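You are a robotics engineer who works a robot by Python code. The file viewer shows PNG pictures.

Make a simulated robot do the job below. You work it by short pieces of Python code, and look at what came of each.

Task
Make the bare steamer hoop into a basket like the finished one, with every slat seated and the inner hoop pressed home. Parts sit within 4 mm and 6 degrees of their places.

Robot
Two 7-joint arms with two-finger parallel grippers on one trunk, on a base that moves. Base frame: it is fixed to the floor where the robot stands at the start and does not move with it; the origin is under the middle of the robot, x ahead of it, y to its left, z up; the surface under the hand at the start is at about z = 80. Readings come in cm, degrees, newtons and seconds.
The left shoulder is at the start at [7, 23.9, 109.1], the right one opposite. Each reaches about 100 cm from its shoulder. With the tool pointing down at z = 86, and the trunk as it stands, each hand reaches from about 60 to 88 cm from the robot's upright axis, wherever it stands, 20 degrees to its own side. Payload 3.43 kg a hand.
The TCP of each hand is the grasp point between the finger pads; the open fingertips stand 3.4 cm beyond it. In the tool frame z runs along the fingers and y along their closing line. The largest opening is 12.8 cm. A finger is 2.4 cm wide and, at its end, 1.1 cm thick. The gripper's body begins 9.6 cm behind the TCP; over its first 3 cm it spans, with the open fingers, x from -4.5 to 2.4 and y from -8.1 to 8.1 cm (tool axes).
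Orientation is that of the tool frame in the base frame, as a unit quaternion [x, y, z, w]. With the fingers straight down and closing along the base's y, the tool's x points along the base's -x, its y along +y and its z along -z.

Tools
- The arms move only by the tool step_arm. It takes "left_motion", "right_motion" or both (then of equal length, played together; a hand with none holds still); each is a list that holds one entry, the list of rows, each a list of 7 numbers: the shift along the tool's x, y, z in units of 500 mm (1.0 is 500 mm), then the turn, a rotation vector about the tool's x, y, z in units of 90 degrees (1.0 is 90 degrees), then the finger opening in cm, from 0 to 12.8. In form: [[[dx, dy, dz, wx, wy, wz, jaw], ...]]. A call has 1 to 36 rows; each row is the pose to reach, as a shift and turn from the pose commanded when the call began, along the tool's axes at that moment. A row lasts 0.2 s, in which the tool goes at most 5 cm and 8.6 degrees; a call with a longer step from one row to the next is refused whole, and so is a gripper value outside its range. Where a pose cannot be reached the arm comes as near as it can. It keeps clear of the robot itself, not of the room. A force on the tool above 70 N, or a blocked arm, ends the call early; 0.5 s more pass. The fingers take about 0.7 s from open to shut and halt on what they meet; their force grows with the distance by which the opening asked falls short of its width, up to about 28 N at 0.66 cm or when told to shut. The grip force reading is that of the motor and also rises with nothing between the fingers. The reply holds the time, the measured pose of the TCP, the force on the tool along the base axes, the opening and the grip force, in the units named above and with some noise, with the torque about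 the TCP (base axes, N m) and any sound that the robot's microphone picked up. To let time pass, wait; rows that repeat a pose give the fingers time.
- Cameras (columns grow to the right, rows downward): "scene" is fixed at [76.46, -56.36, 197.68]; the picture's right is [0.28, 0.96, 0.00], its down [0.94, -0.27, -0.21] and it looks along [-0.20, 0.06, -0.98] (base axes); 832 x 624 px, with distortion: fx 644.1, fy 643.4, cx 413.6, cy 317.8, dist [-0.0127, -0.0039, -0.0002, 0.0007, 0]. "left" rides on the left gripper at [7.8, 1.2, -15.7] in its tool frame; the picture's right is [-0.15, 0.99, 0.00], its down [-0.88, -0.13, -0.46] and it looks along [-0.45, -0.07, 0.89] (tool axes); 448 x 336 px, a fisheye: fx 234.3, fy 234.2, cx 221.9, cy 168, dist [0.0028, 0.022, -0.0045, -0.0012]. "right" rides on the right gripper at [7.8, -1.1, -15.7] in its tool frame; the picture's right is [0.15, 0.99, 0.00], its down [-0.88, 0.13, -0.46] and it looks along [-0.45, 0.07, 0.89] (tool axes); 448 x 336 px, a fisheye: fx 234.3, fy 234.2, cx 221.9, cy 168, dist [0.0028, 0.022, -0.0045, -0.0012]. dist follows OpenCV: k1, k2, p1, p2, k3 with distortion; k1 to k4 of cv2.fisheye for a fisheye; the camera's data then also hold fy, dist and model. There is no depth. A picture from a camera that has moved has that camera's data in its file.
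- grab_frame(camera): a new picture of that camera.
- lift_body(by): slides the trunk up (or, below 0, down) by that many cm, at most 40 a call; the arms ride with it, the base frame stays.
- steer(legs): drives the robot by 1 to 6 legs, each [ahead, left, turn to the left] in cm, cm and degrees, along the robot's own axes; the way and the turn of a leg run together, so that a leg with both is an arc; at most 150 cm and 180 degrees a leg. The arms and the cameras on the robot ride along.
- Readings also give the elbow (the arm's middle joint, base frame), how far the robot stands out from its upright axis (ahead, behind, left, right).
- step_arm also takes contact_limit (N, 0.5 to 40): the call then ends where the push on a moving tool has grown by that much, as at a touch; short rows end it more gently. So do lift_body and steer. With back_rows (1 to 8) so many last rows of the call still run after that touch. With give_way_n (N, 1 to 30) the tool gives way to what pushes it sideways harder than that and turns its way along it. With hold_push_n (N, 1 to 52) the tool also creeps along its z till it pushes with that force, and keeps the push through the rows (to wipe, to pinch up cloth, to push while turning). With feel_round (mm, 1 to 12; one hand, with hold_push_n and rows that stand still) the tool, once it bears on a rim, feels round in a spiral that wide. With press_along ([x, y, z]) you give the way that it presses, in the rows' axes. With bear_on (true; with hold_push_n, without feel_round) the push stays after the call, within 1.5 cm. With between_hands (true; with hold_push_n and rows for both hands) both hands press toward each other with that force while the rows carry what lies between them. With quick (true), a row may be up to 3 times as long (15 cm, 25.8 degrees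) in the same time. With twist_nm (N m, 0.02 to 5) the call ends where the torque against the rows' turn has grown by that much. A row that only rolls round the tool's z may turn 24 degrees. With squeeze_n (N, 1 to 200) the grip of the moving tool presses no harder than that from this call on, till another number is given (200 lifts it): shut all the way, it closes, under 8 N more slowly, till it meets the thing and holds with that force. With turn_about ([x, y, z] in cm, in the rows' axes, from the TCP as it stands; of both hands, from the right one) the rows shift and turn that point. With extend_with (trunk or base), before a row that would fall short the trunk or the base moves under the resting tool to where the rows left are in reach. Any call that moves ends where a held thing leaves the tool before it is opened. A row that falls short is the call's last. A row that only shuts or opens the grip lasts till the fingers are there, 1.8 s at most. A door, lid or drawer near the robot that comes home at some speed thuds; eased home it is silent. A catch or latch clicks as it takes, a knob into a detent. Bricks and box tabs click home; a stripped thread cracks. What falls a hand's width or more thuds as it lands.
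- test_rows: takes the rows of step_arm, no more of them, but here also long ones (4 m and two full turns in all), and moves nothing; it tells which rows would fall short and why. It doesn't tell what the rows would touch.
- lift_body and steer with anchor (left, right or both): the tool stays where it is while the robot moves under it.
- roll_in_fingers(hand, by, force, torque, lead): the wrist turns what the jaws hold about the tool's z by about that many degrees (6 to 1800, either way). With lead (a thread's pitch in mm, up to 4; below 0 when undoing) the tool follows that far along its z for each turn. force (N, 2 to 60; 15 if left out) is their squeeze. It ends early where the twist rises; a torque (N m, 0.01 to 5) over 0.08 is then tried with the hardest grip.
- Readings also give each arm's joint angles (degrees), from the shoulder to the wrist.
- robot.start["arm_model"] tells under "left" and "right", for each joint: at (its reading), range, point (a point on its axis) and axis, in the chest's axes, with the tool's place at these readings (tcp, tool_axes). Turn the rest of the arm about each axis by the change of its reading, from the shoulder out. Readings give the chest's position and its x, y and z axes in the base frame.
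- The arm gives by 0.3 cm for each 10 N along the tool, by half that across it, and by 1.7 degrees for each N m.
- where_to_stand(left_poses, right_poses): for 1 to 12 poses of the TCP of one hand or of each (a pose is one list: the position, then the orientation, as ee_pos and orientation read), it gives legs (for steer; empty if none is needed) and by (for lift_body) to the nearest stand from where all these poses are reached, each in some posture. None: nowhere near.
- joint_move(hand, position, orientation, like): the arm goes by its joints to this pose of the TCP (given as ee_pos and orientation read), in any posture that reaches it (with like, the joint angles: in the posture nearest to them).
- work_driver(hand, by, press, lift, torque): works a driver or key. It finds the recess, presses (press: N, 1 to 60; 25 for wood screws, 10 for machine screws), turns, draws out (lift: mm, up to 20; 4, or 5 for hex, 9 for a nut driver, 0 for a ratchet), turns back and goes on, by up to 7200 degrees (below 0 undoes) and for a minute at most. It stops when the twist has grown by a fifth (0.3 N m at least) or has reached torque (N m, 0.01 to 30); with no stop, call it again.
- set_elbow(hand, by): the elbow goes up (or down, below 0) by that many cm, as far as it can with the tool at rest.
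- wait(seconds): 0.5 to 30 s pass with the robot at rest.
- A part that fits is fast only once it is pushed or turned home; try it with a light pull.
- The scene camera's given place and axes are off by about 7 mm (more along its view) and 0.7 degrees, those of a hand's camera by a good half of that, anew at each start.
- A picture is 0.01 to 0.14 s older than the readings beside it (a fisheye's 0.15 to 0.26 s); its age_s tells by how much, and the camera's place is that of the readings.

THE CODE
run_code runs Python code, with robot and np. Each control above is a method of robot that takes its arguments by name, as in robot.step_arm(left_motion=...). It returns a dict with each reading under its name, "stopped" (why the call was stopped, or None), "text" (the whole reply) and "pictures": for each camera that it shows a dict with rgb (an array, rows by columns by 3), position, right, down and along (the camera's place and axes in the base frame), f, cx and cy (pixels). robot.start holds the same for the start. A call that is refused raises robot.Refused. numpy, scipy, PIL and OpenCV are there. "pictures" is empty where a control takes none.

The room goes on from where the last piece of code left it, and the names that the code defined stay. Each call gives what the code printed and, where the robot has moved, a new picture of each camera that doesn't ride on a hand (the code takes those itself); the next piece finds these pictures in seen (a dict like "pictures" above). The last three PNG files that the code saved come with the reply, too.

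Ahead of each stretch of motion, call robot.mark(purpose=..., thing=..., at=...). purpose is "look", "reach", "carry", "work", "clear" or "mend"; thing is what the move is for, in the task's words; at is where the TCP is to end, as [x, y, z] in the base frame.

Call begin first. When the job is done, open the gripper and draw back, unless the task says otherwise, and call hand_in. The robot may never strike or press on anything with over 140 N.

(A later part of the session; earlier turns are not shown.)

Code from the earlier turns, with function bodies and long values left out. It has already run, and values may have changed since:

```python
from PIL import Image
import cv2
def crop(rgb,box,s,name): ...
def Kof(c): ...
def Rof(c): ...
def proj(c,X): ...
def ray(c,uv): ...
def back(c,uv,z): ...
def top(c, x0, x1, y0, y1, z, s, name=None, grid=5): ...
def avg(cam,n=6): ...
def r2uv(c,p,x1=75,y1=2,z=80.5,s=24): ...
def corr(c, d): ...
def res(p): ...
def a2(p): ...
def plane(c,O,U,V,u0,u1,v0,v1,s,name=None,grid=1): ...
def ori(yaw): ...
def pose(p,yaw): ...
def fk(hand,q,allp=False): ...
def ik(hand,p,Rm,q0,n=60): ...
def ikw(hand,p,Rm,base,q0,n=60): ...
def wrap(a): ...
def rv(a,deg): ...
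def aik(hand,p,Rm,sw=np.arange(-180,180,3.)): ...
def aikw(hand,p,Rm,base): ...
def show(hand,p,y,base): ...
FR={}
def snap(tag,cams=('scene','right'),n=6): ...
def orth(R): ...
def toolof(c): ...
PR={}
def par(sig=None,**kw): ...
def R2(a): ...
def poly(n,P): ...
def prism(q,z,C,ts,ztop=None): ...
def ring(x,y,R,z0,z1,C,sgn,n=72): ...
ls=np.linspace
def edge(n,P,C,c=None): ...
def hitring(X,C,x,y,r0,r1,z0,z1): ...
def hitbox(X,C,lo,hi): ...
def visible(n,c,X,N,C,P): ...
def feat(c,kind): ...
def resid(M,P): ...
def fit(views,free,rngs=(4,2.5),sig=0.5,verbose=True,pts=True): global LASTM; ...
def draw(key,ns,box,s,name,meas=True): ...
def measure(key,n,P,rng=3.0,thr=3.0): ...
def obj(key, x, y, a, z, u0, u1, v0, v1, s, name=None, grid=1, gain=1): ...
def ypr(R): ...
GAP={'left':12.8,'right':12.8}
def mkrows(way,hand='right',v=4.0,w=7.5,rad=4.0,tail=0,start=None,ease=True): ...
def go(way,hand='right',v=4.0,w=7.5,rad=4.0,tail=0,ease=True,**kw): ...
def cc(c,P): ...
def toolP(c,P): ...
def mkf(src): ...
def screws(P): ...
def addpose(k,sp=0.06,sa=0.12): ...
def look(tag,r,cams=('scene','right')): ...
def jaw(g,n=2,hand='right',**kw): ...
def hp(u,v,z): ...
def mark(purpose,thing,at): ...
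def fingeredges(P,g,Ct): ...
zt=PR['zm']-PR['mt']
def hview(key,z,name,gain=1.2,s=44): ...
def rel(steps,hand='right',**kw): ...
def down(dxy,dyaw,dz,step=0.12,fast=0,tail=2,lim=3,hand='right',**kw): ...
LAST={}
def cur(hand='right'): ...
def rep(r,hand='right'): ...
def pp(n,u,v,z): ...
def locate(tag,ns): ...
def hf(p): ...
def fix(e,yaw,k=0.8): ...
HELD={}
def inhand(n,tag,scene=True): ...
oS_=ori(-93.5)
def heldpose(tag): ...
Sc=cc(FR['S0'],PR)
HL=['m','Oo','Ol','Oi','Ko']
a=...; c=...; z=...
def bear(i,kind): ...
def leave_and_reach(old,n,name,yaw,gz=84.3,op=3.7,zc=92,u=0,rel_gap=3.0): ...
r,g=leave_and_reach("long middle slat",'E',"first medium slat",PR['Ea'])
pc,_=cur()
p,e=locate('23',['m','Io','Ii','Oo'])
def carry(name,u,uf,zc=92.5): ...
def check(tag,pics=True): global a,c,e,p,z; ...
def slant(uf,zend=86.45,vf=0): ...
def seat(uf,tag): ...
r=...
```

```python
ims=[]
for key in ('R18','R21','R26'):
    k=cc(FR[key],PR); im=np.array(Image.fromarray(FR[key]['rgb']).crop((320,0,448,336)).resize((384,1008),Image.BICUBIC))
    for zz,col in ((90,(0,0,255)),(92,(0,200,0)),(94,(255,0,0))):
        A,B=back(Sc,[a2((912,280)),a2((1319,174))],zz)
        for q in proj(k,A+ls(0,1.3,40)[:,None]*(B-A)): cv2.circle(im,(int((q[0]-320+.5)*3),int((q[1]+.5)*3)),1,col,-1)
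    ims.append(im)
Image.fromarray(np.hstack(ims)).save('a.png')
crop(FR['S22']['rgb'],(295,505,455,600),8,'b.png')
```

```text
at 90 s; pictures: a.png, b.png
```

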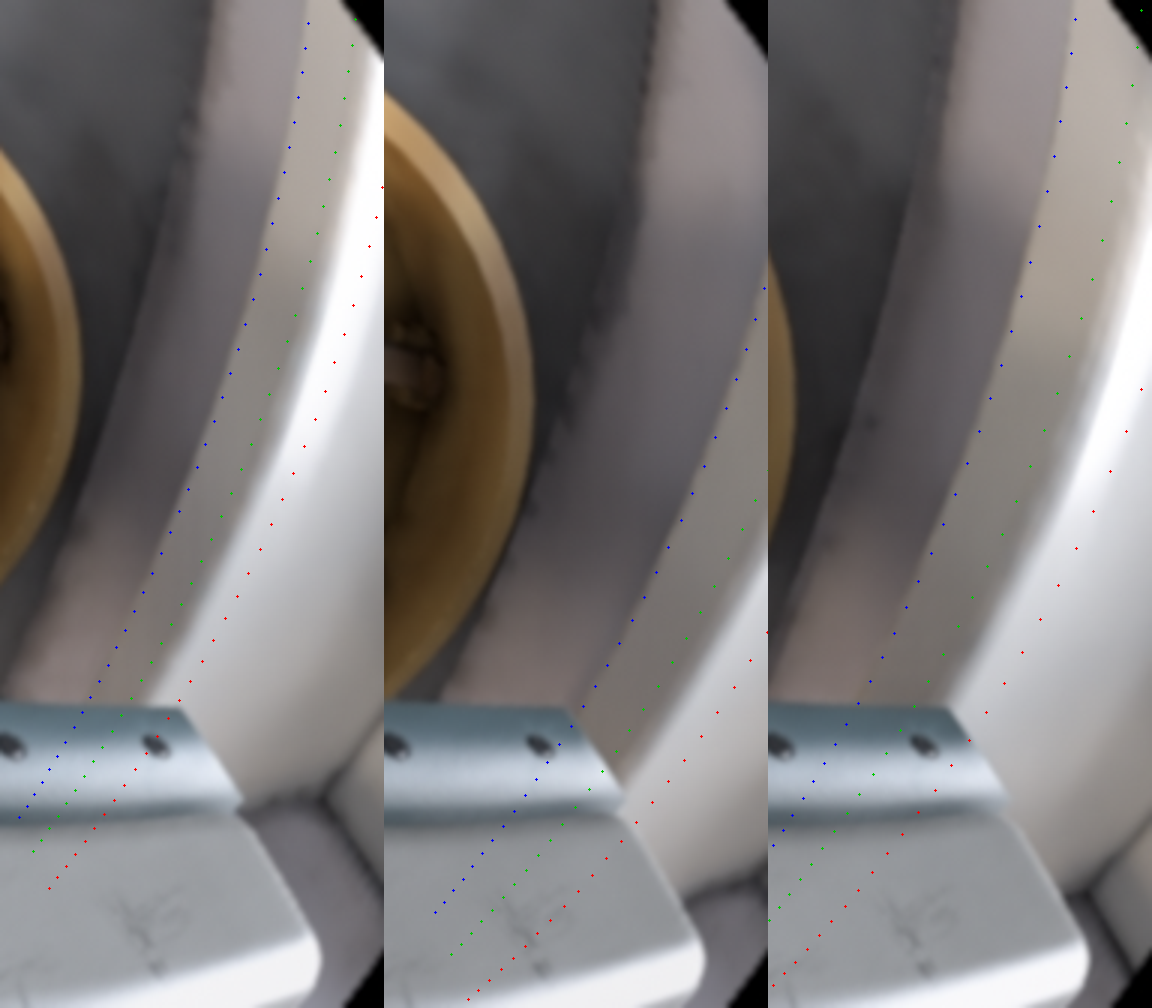

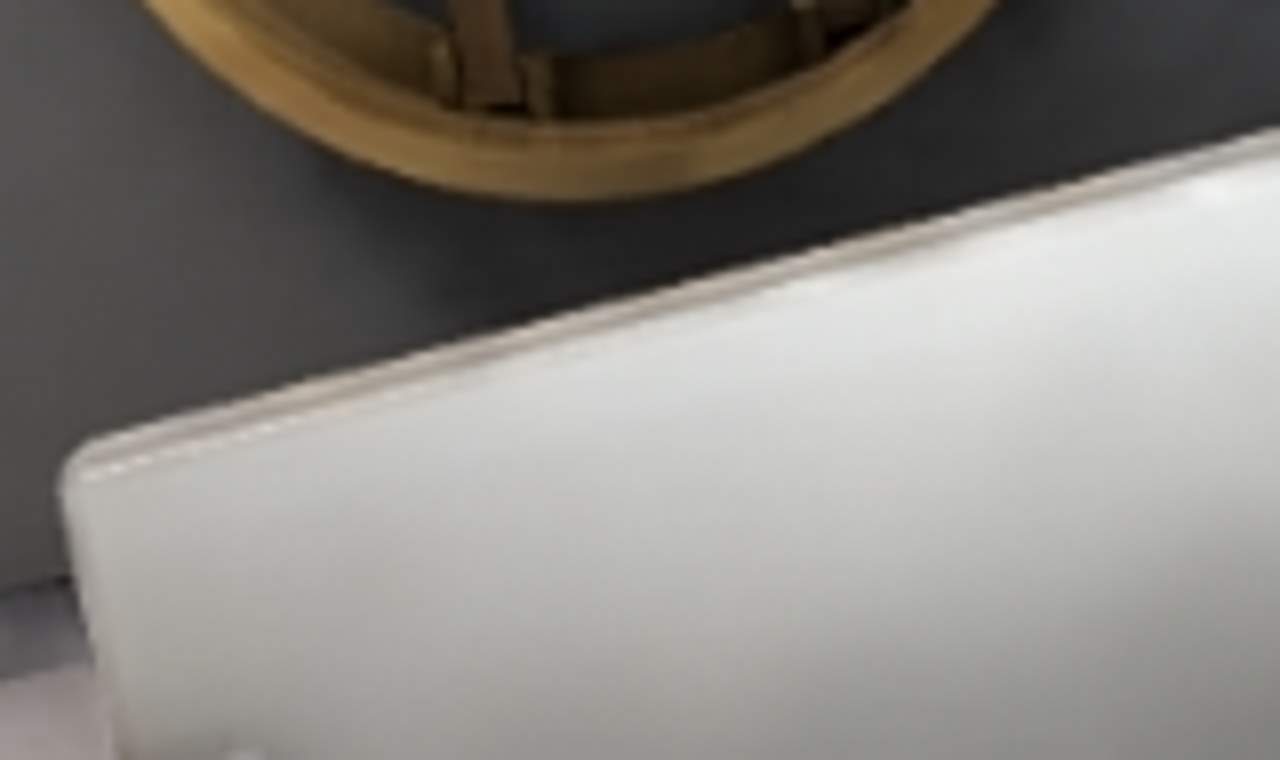

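```python
r,g=leave_and_reach("first medium slat",'C',"first short slat",PR['Ca'],gz=84.9,rel_gap=2.85)
look('27',r)
p,e=locate('27',['m','A','B','C','Io','Ii']); print(g)
obj('R27',g[0],g[1],PR['Ca'],82.05,-13,13,-8,8,44,'a.png'); hview('S27',zt+2.5,'c.png',1.2);
```

```text
t 90.1 stop: None | pos [ 80.37 -65.61  85.58] ypr [-93.47  -0.06   0.23] F [1.5, 0.9, -0.2] Fmean [0.3, 0.2, -0.05] M [-0.03, -0.07, -0.03] gap 2.9 grip 0.2 q [98.3, 44.3, -105.6, 65.9, -80.4, 83.1, -58.2]
every row is in reach
t 96.3 stop: None | pos [ 42.77 -15.28  86.49] ypr [-91.62   0.23  -0.11] F [0.4, -0.3, 0.6] Fmean [0.11, 0.1, -0.06] M [0.01, 0.0, 0.01] gap 3.79 grip 0.1 q [104.3, -1.0, -101.8, 108.8, -79.9, 74.3, 26.6]
seen pose [ 42.81 -15.37  86.36] [-91.69  -0.06  -0.49] m:18/0.68 A:30/0.19 B:30/0.22 C:30/0.21 Io:17/0.24 Ii:12/0.42
[ 42.93 -15.06  84.9 ]
at 96 s; pictures: scene, a.png, c.png
```

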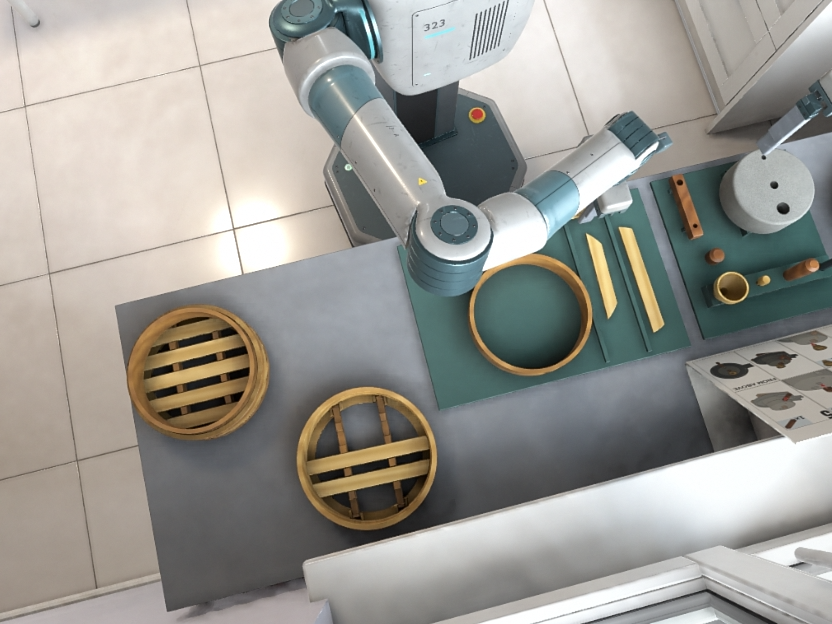

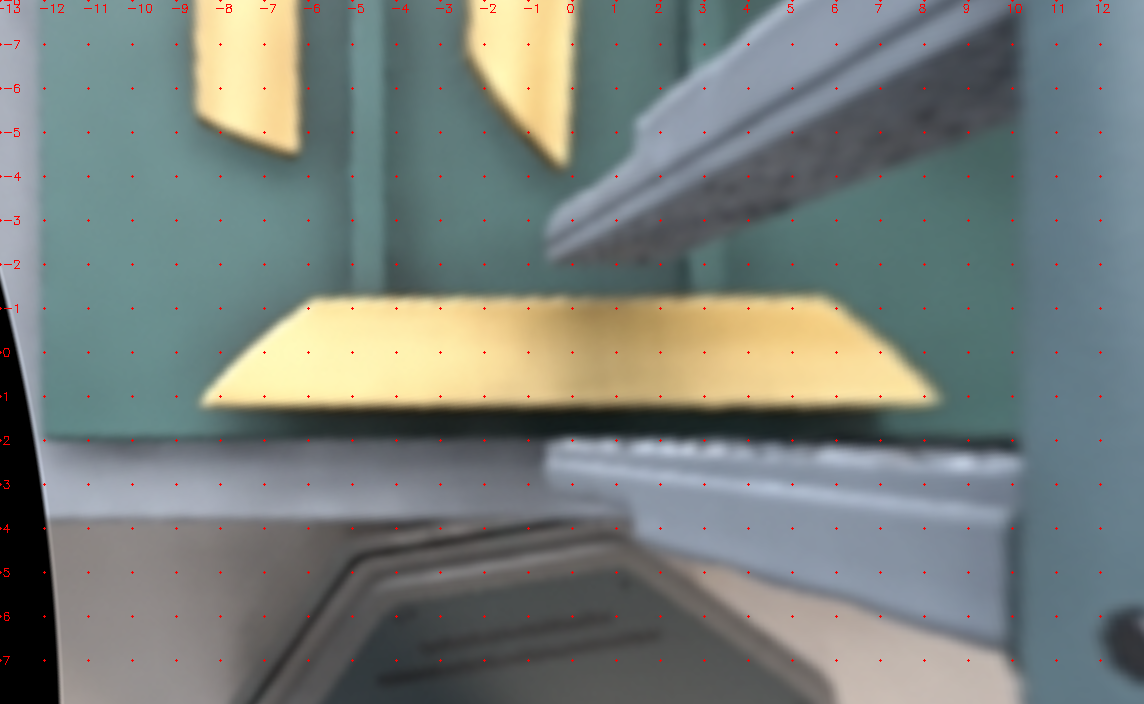

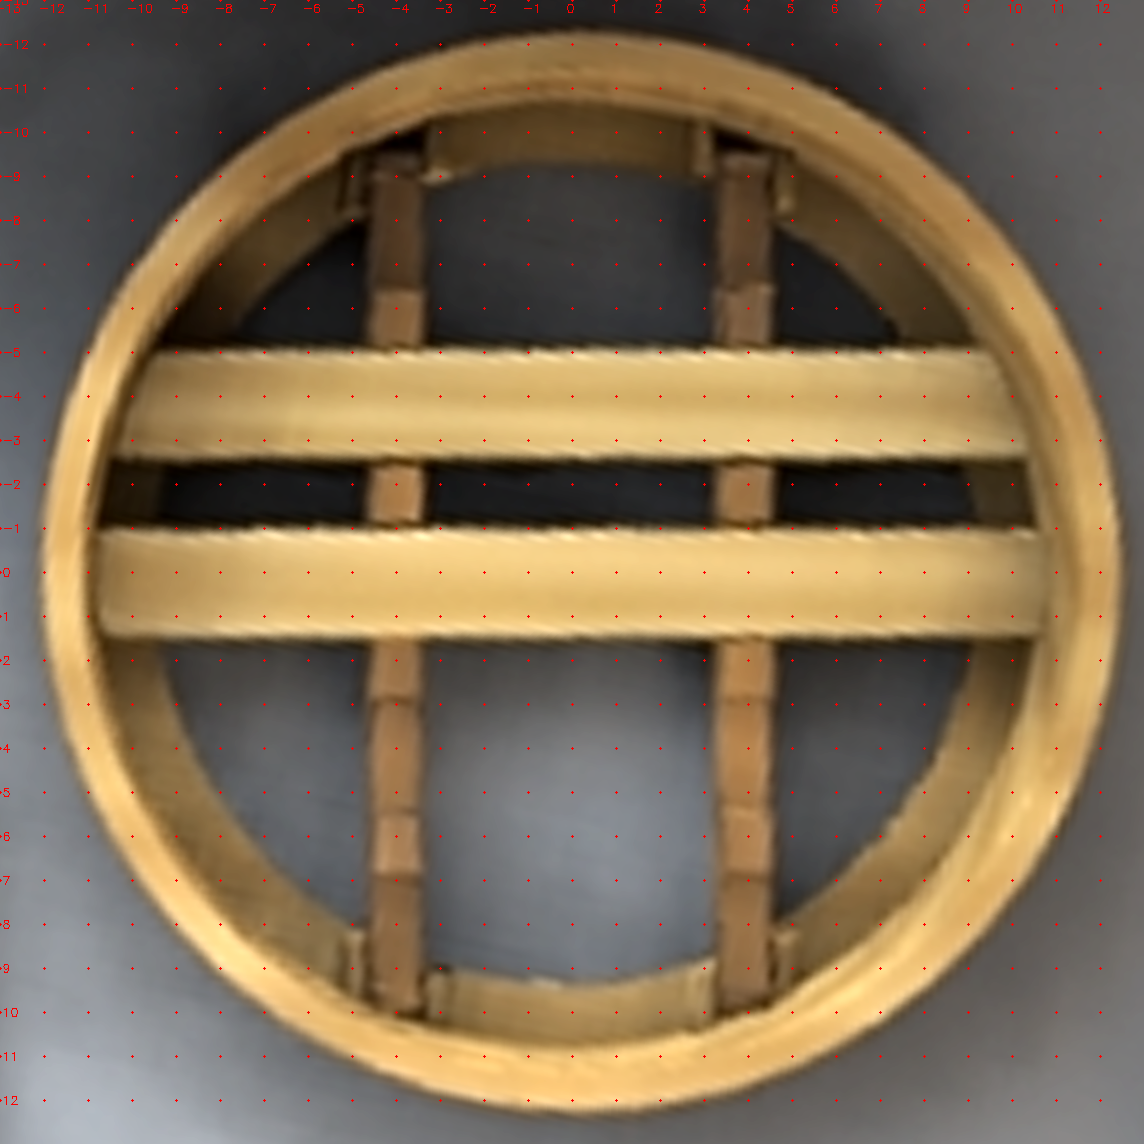

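```python
pc,_=cur()
r=down((g[:2]-p[:2])*0.8,fix(e,PR['Ca'],0.5),pc[2]-84.95,step=0.2,fast=1.2,tail=0,lim=3)
assert r['stopped'] is None
r=jaw(0)
look('28',r); p,e=locate('28',['m','A','B','Io','Ii']); inhand('C','28')
assert 2.1<r['right_finger_gap']<2.7
r=carry("first short slat",7.1,8); check('29')
```

```text
t 97.7 stop: None | pos [ 42.92 -14.96  84.96] ypr [-91.64   0.09   0.27] F [0.1, 0.2, -0.4] Fmean None M [0.01, -0.01, 0.01] gap 3.79 grip 0.1 q [102.9, -1.4, -103.0, 108.4, -81.8, 73.2, 26.9]
t 98.4 stop: None | pos [ 43.   -15.05  84.94] ypr [-91.66   0.14   0.15] F [-0.1, 0.2, 0.7] Fmean [-0.04, 0.19, -0.04] M [0.01, 0.03, 0.0] gap 2.28 grip 28.1 q [102.9, -1.3, -103.0, 108.4, -81.7, 73.3, 26.8]
seen pose [ 43.02 -15.16  84.75] [-91.71  -0.12  -0.16] m:16/0.45 A:27/0.18 B:30/0.24 Io:18/0.29 Ii:1/0.01
Cx=43.00(0.02)  Cy=-15.11(0.05)  Ca=-91.58(0.28)
R28 C:12/0.11
in tool [ 0.06 -0.03  3.11] yaw off 0.12502098967681263
t 104.5 stop: None | pos [ 83.41 -65.78  89.86] ypr [-93.42  -0.04   0.03] F [-0.6, 0.4, 0.0] Fmean [-0.04, -0.1, -0.18] M [-0.02, 0.01, 0.01] gap 2.28 grip 27.6 q [99.9, 39.4, -104.1, 54.5, -79.2, 87.8, -64.4]
seen pose [ 83.36 -65.98  89.9 ] [-93.54   0.    -0.13] m:3/0.12 Oo:38/0.31 Ol:29/0.47 Ko:9/0.21
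slat in hoop frame [ 7.1 -0. ] bottom z 86.79 yaw off 0.08
at 105 s; pictures: scene, a.png, c.png
```

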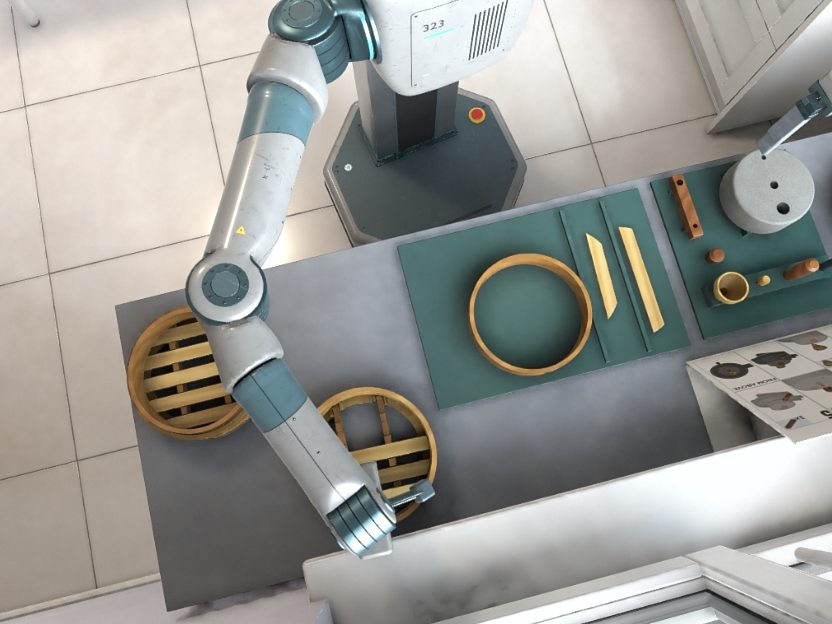

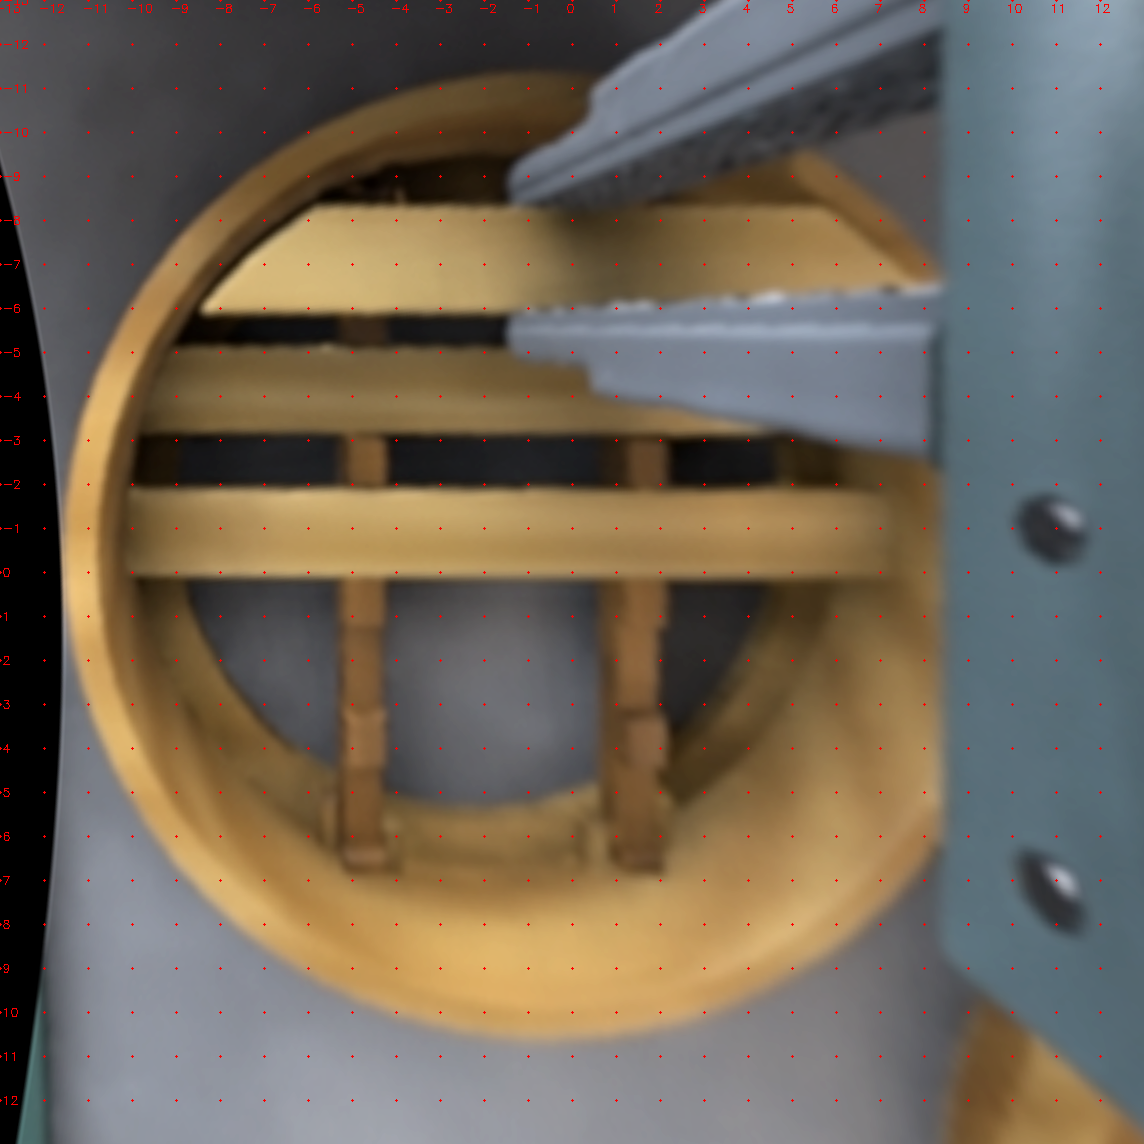

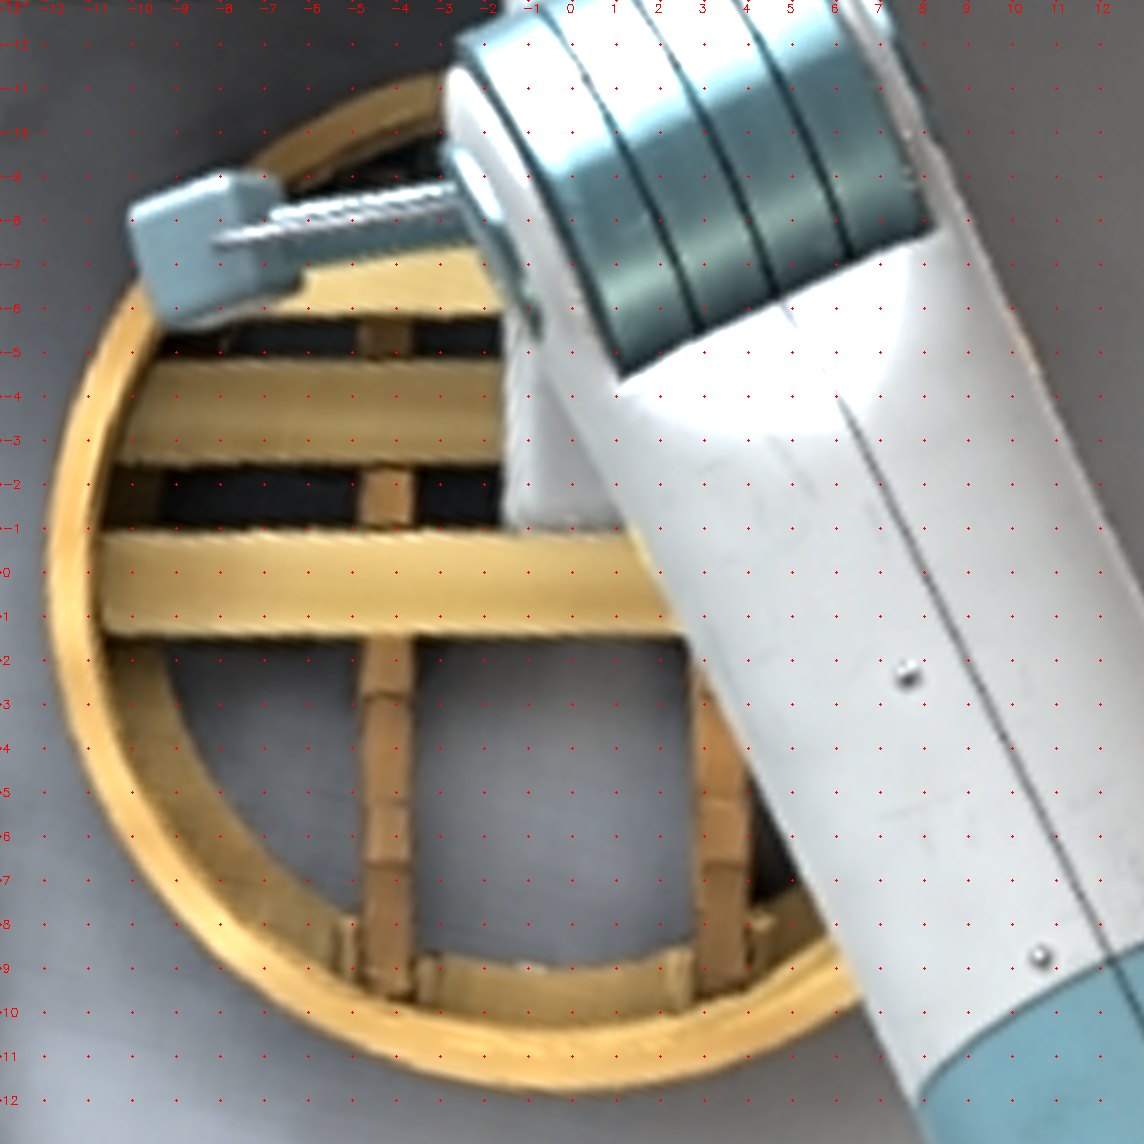

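```python
r=slant(7.83,zend=86.45,vf=-0.03); check('30',r['stopped'] is not None)
def seat(uf,tag,zmin=85.15):
    du,dv=uf-c[0],-c[1]
    if abs(du)>0.09 or abs(a)>0.45:
        r=down(R2(PR['Oa'])@[du,dv*.8],-a*.7,0.2,step=0.1,tail=2,lim=2.5); check(tag,False)
        du,dv=uf-c[0],-c[1]
        if r['stopped'] or abs(du)>0.1 or abs(a)>0.6: check(tag); return r
        du*=0.3
    r=down(R2(PR['Oa'])@[du*.7,dv*.5],-a*.4,cur()[0][2]-zmin,step=0.1,tail=0,lim=3); check(tag); return r
if r['stopped'] is None: r=seat(7.78,'31',85.0)
```

```text
t 107.2 stop: None | pos [ 84.12 -65.75  86.51] ypr [-93.51  -0.08   0.09] F [0.2, 0.2, -0.4] Fmean [0.07, -0.31, -0.19] M [0.0, 0.01, 0.0] gap 2.28 grip 27.7 q [96.8, 38.3, -104.0, 52.3, -79.7, 85.3, -65.5]
seen pose [ 84.   -65.91  86.58] [-93.61   0.05  -0.16] Oo:34/0.43 Ol:28/0.47 Ko:10/0.22
slat in hoop frame [7.73 0.1 ] bottom z 83.47 yaw off 0.01
t 110.5 stop: stopped in row 14 (right hand): the force on the tool changed by as much as was asked; the commanded pose now lies on the row's line, as far along as the tool got | pos [ 84.14 -65.91  85.54] ypr [-93.52  -0.14   0.15] F [0.8, 0.5, 1.0] Fmean None M [0.04, 0.02, 0.01] gap 2.28 grip 27.7 q [95.9, 38.4, -103.9, 52.1, -79.9, 84.5, -65.7]
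seen pose [ 84.02 -65.94  85.57] [-93.52   0.02  -0.08] Oo:33/0.47 Ol:25/0.56 Ko:8/0.19
slat in hoop frame [7.75 0.07] bottom z 82.47 yaw off 0.10
at 110 s; pictures: scene, a.png, c.png
```

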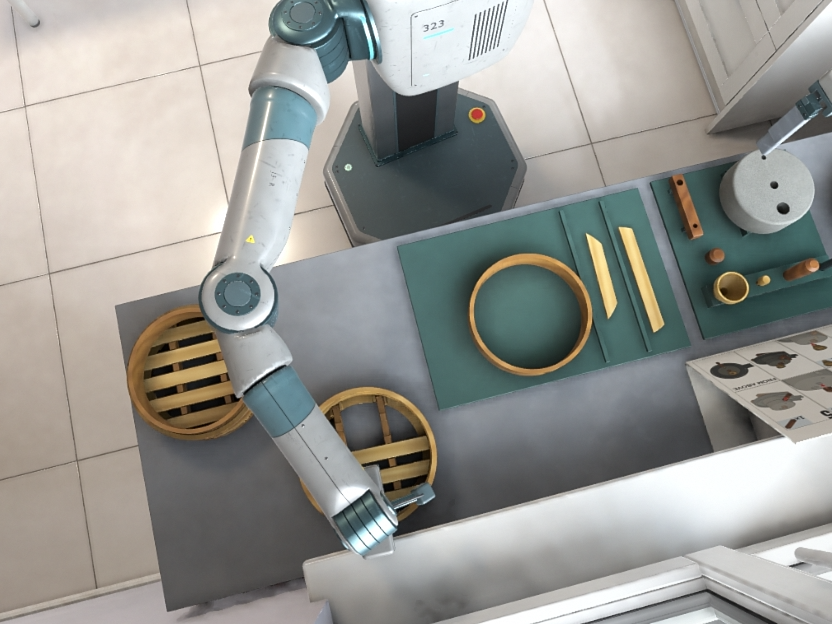

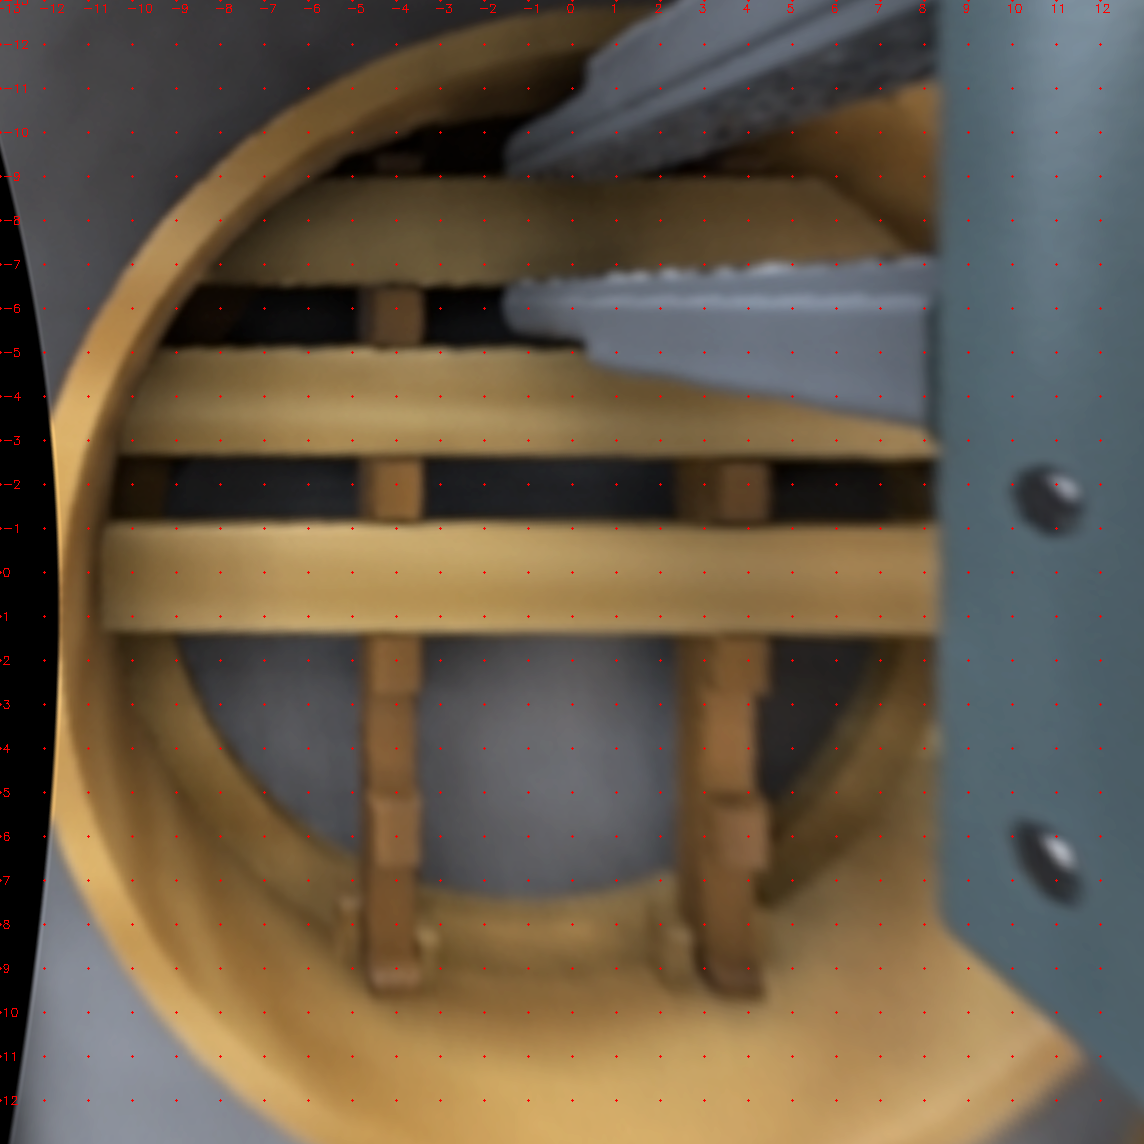

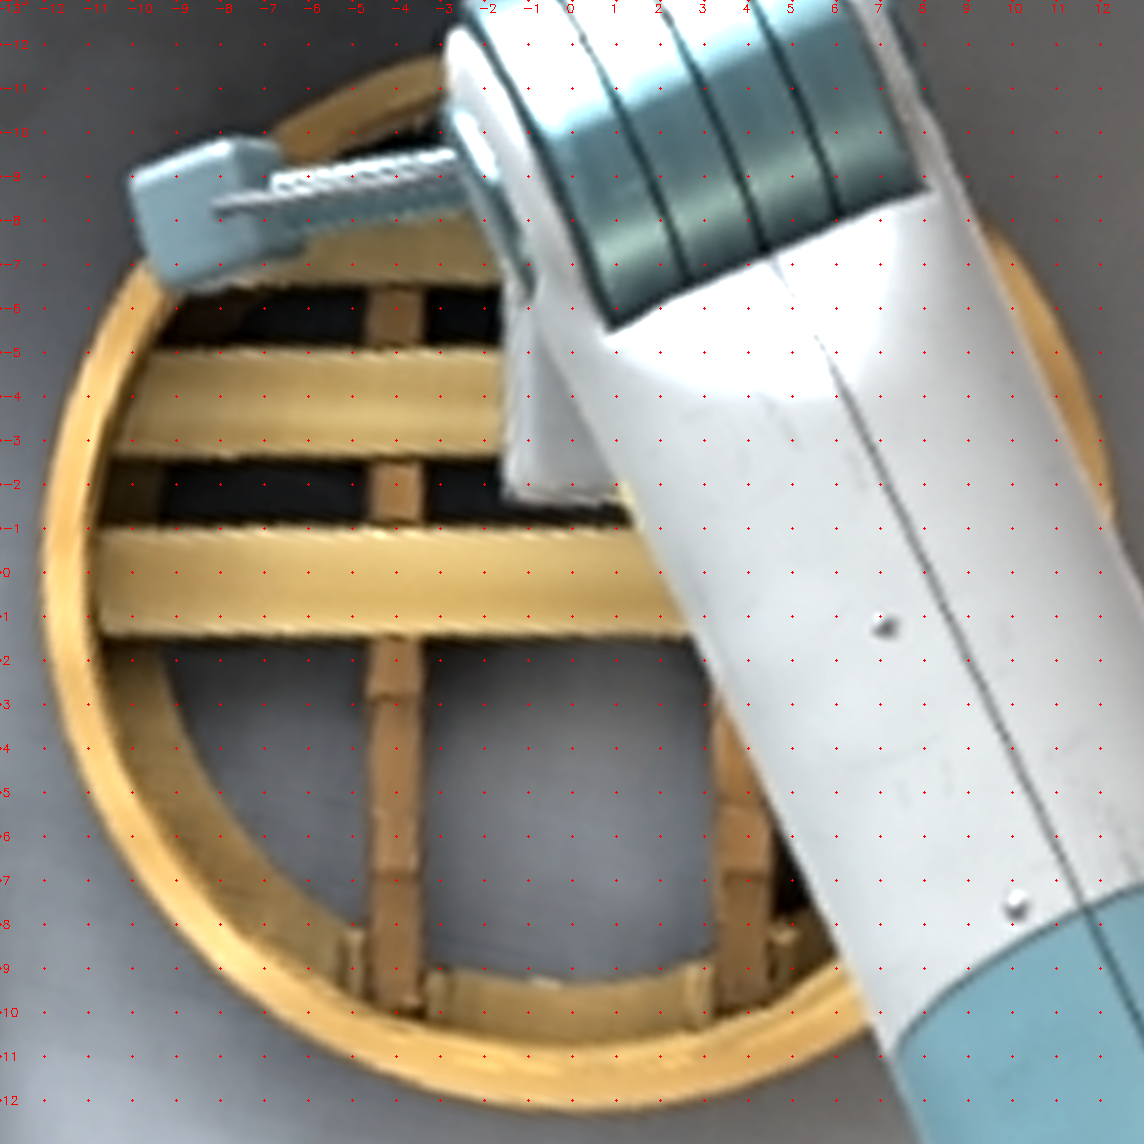

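```python
mark("work","first short slat",hp(8.05,0,85.55))
d=R2(-3.5)@[0.3,-0.1]
r=rel([([d[0]*s,d[1]*s,0.02],0,0) for s in (.33,.66,1,1,1)],contact_limit=3); check('32',False)
hview('R32',zt+2.5,'a.png',1.4); hview('S32',zt+2.5,'c.png',1.3);
```

```text
t 111.6 stop: None | pos [ 84.45 -66.05  85.48] ypr [-93.55  -0.08   0.09] F [-1.3, -0.2, -0.3] Fmean [-0.3, 0.07, -0.05] M [0.03, 0.0, 0.0] gap 2.28 grip 28.3 q [95.8, 37.9, -103.9, 50.9, -79.9, 84.6, -66.4]
seen pose [ 84.23 -66.14  85.58] [-93.61   0.05  -0.15] Oo:33/0.49 Ol:25/0.58 Ko:9/0.24
slat in hoop frame [ 7.98 -0.11] bottom z 82.48 yaw off 0.01
at 112 s; pictures: scene, a.png, c.png
```

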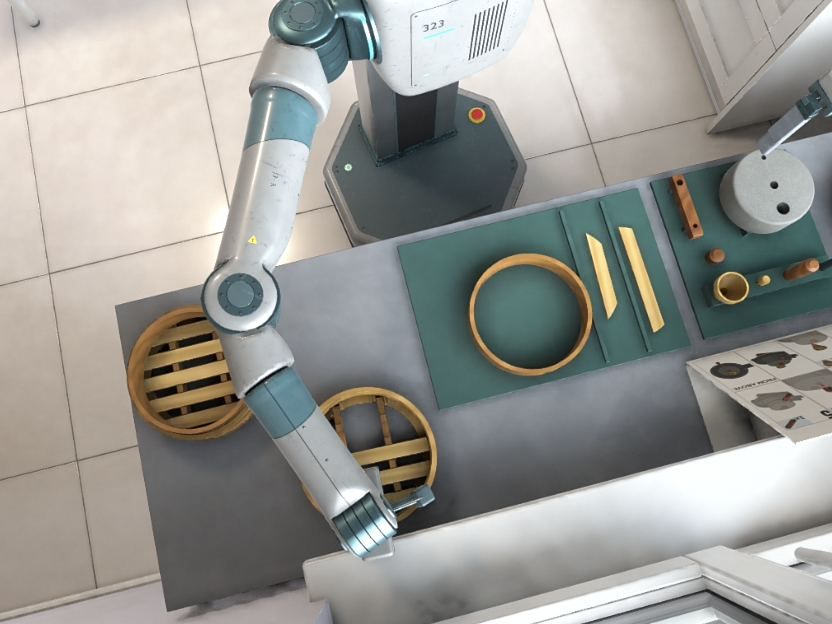

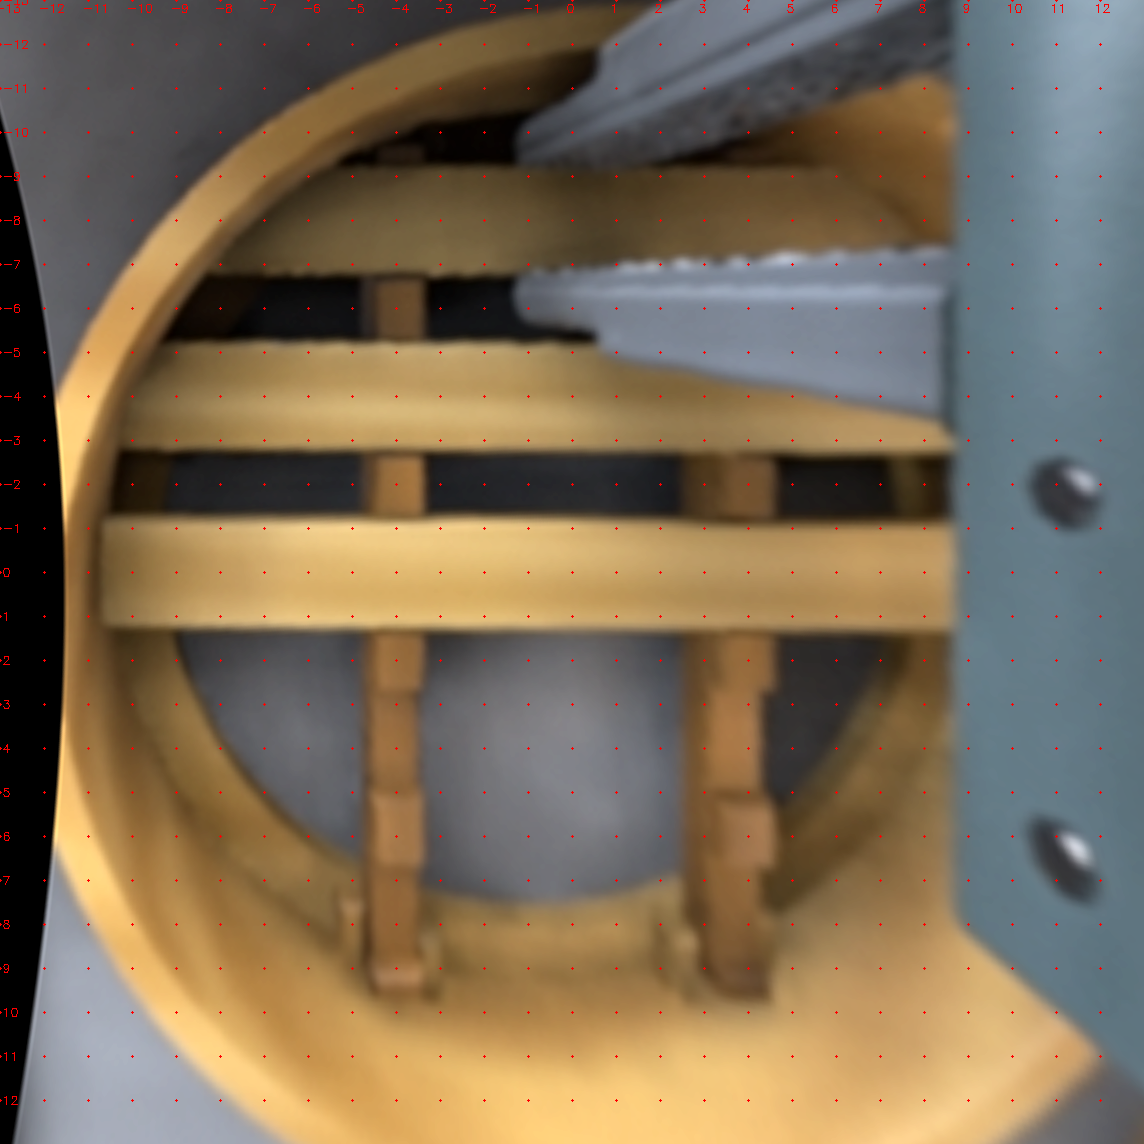

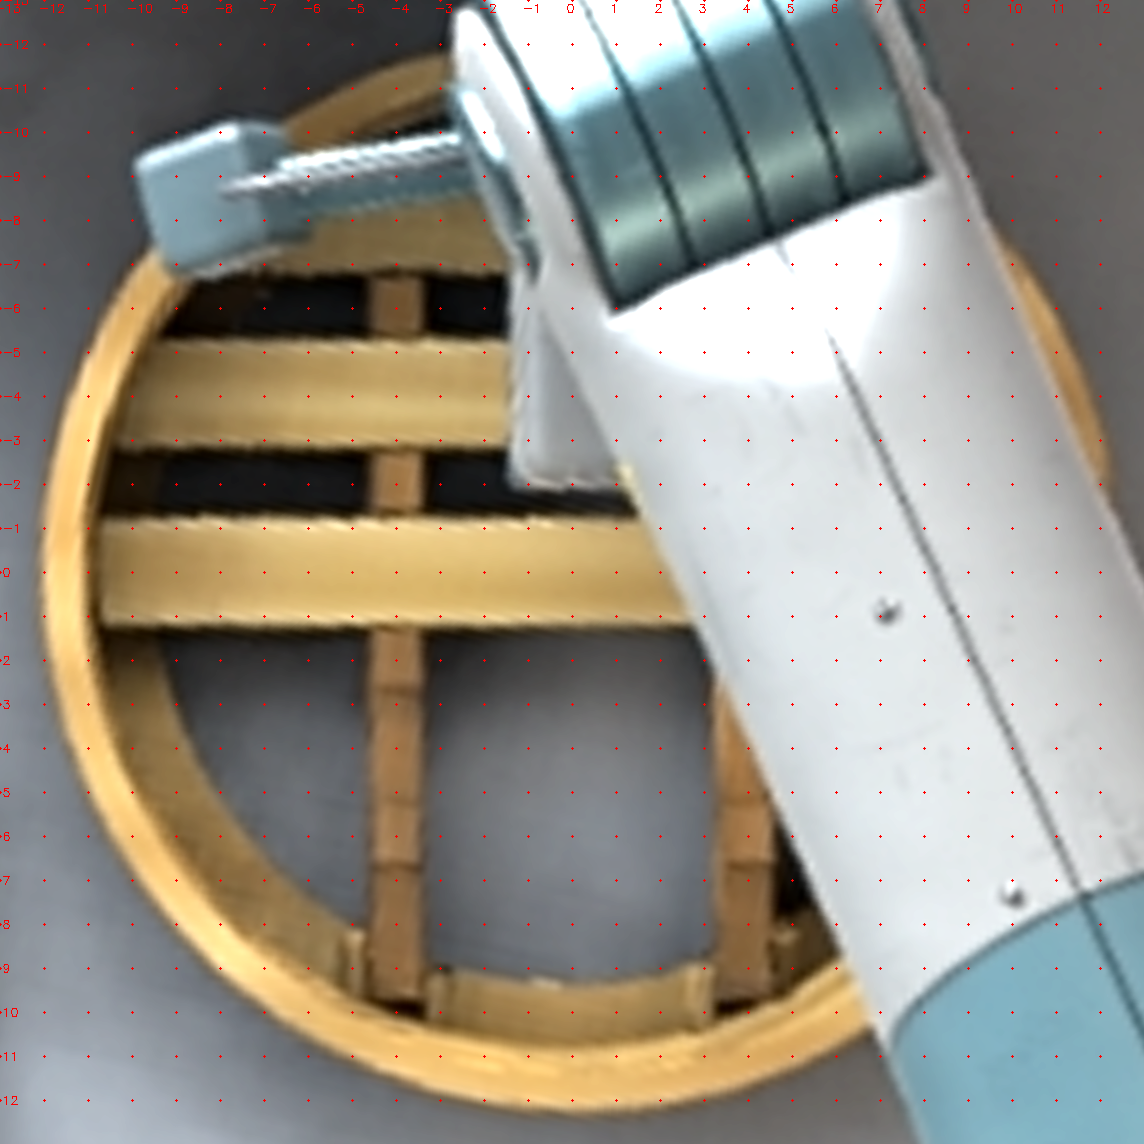

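```python
def leave_and_reach(old,n,name,yaw,gz=84.3,op=3.5,zc=92,u=0,rel_gap=2.8,g=None,hover=1.6):
    p,Q=cur(); mark("clear",old,[p[0],p[1],zc])
    if g is None: g=pp(n,u,0,gz)
    o=ori(yaw); GAP['right']=rel_gap
    up=[0.2,0.5,0.9,1.5]; sh=Q.inv().apply([0,0,1.])/50
    rows=[[*map(float,sh*h),0,0,0,rel_gap] for h in up]
    way=[([p[0],p[1],89.7],Q,rel_gap),([p[0]-.3,p[1],zc],Q,rel_gap),([g[0],g[1],zc],o,op),([g[0],g[1],g[2]+hover],o,op)]
    for w in mkrows(way,v=3.8,rad=2,tail=2,start=(p+[0,0,up[-1]],Q)): rows.append([*map(float,np.array(w[:3])+sh*up[-1]),*w[3:]])
    t=robot.test_rows(right_motion=[rows])['text']; print(len(rows),t); assert t.startswith('every row')
    r=jaw(rel_gap,1); mark("reach",name,g)
    r=robot.step_arm(right_motion=[rows]); GAP['right']=op; rep(r); return r,g
r,g=leave_and_reach("first short slat",'A',"second medium slat",PR['Aa']-180,op=3.3)
look('33',r)
p,e=locate('33',['m','A','B','Io','Ii']); print(g)
obj('R33',g[0],g[1],PR['Aa'],81.4,-13,13,-8,8,44,'a.png'); hview('S33',zt+2.5,'c.png',1.3);
```

```text
28 every row is in reach
t 112.2 stop: None | pos [ 84.47 -66.09  85.47] ypr [-93.55  -0.05   0.08] F [-0.5, 0.1, -0.5] Fmean [-0.43, -0.13, 0.4] M [-0.02, 0.0, 0.0] gap 2.79 grip 0.0 q [95.8, 37.8, -103.9, 50.7, -79.9, 84.7, -66.5]
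t 118.7 stop: None | pos [58.43 -8.05 85.85] ypr [178.73  -0.14   0.12] F [-0.4, 0.4, 0.5] Fmean [0.13, 0.04, 0.07] M [0.0, 0.03, 0.01] gap 3.08 grip 0.1 q [101.9, -8.5, -106.7, 72.6, -73.2, 76.1, 86.7]
seen pose [58.41 -8.21 85.84] [178.66   0.05  -0.1 ] m:17/0.53 A:20/0.15 B:14/0.24 Io:33/0.46 Ii:42/0.25
[58.41 -8.05 84.3 ]
at 119 s; pictures: scene, a.png, c.png
```

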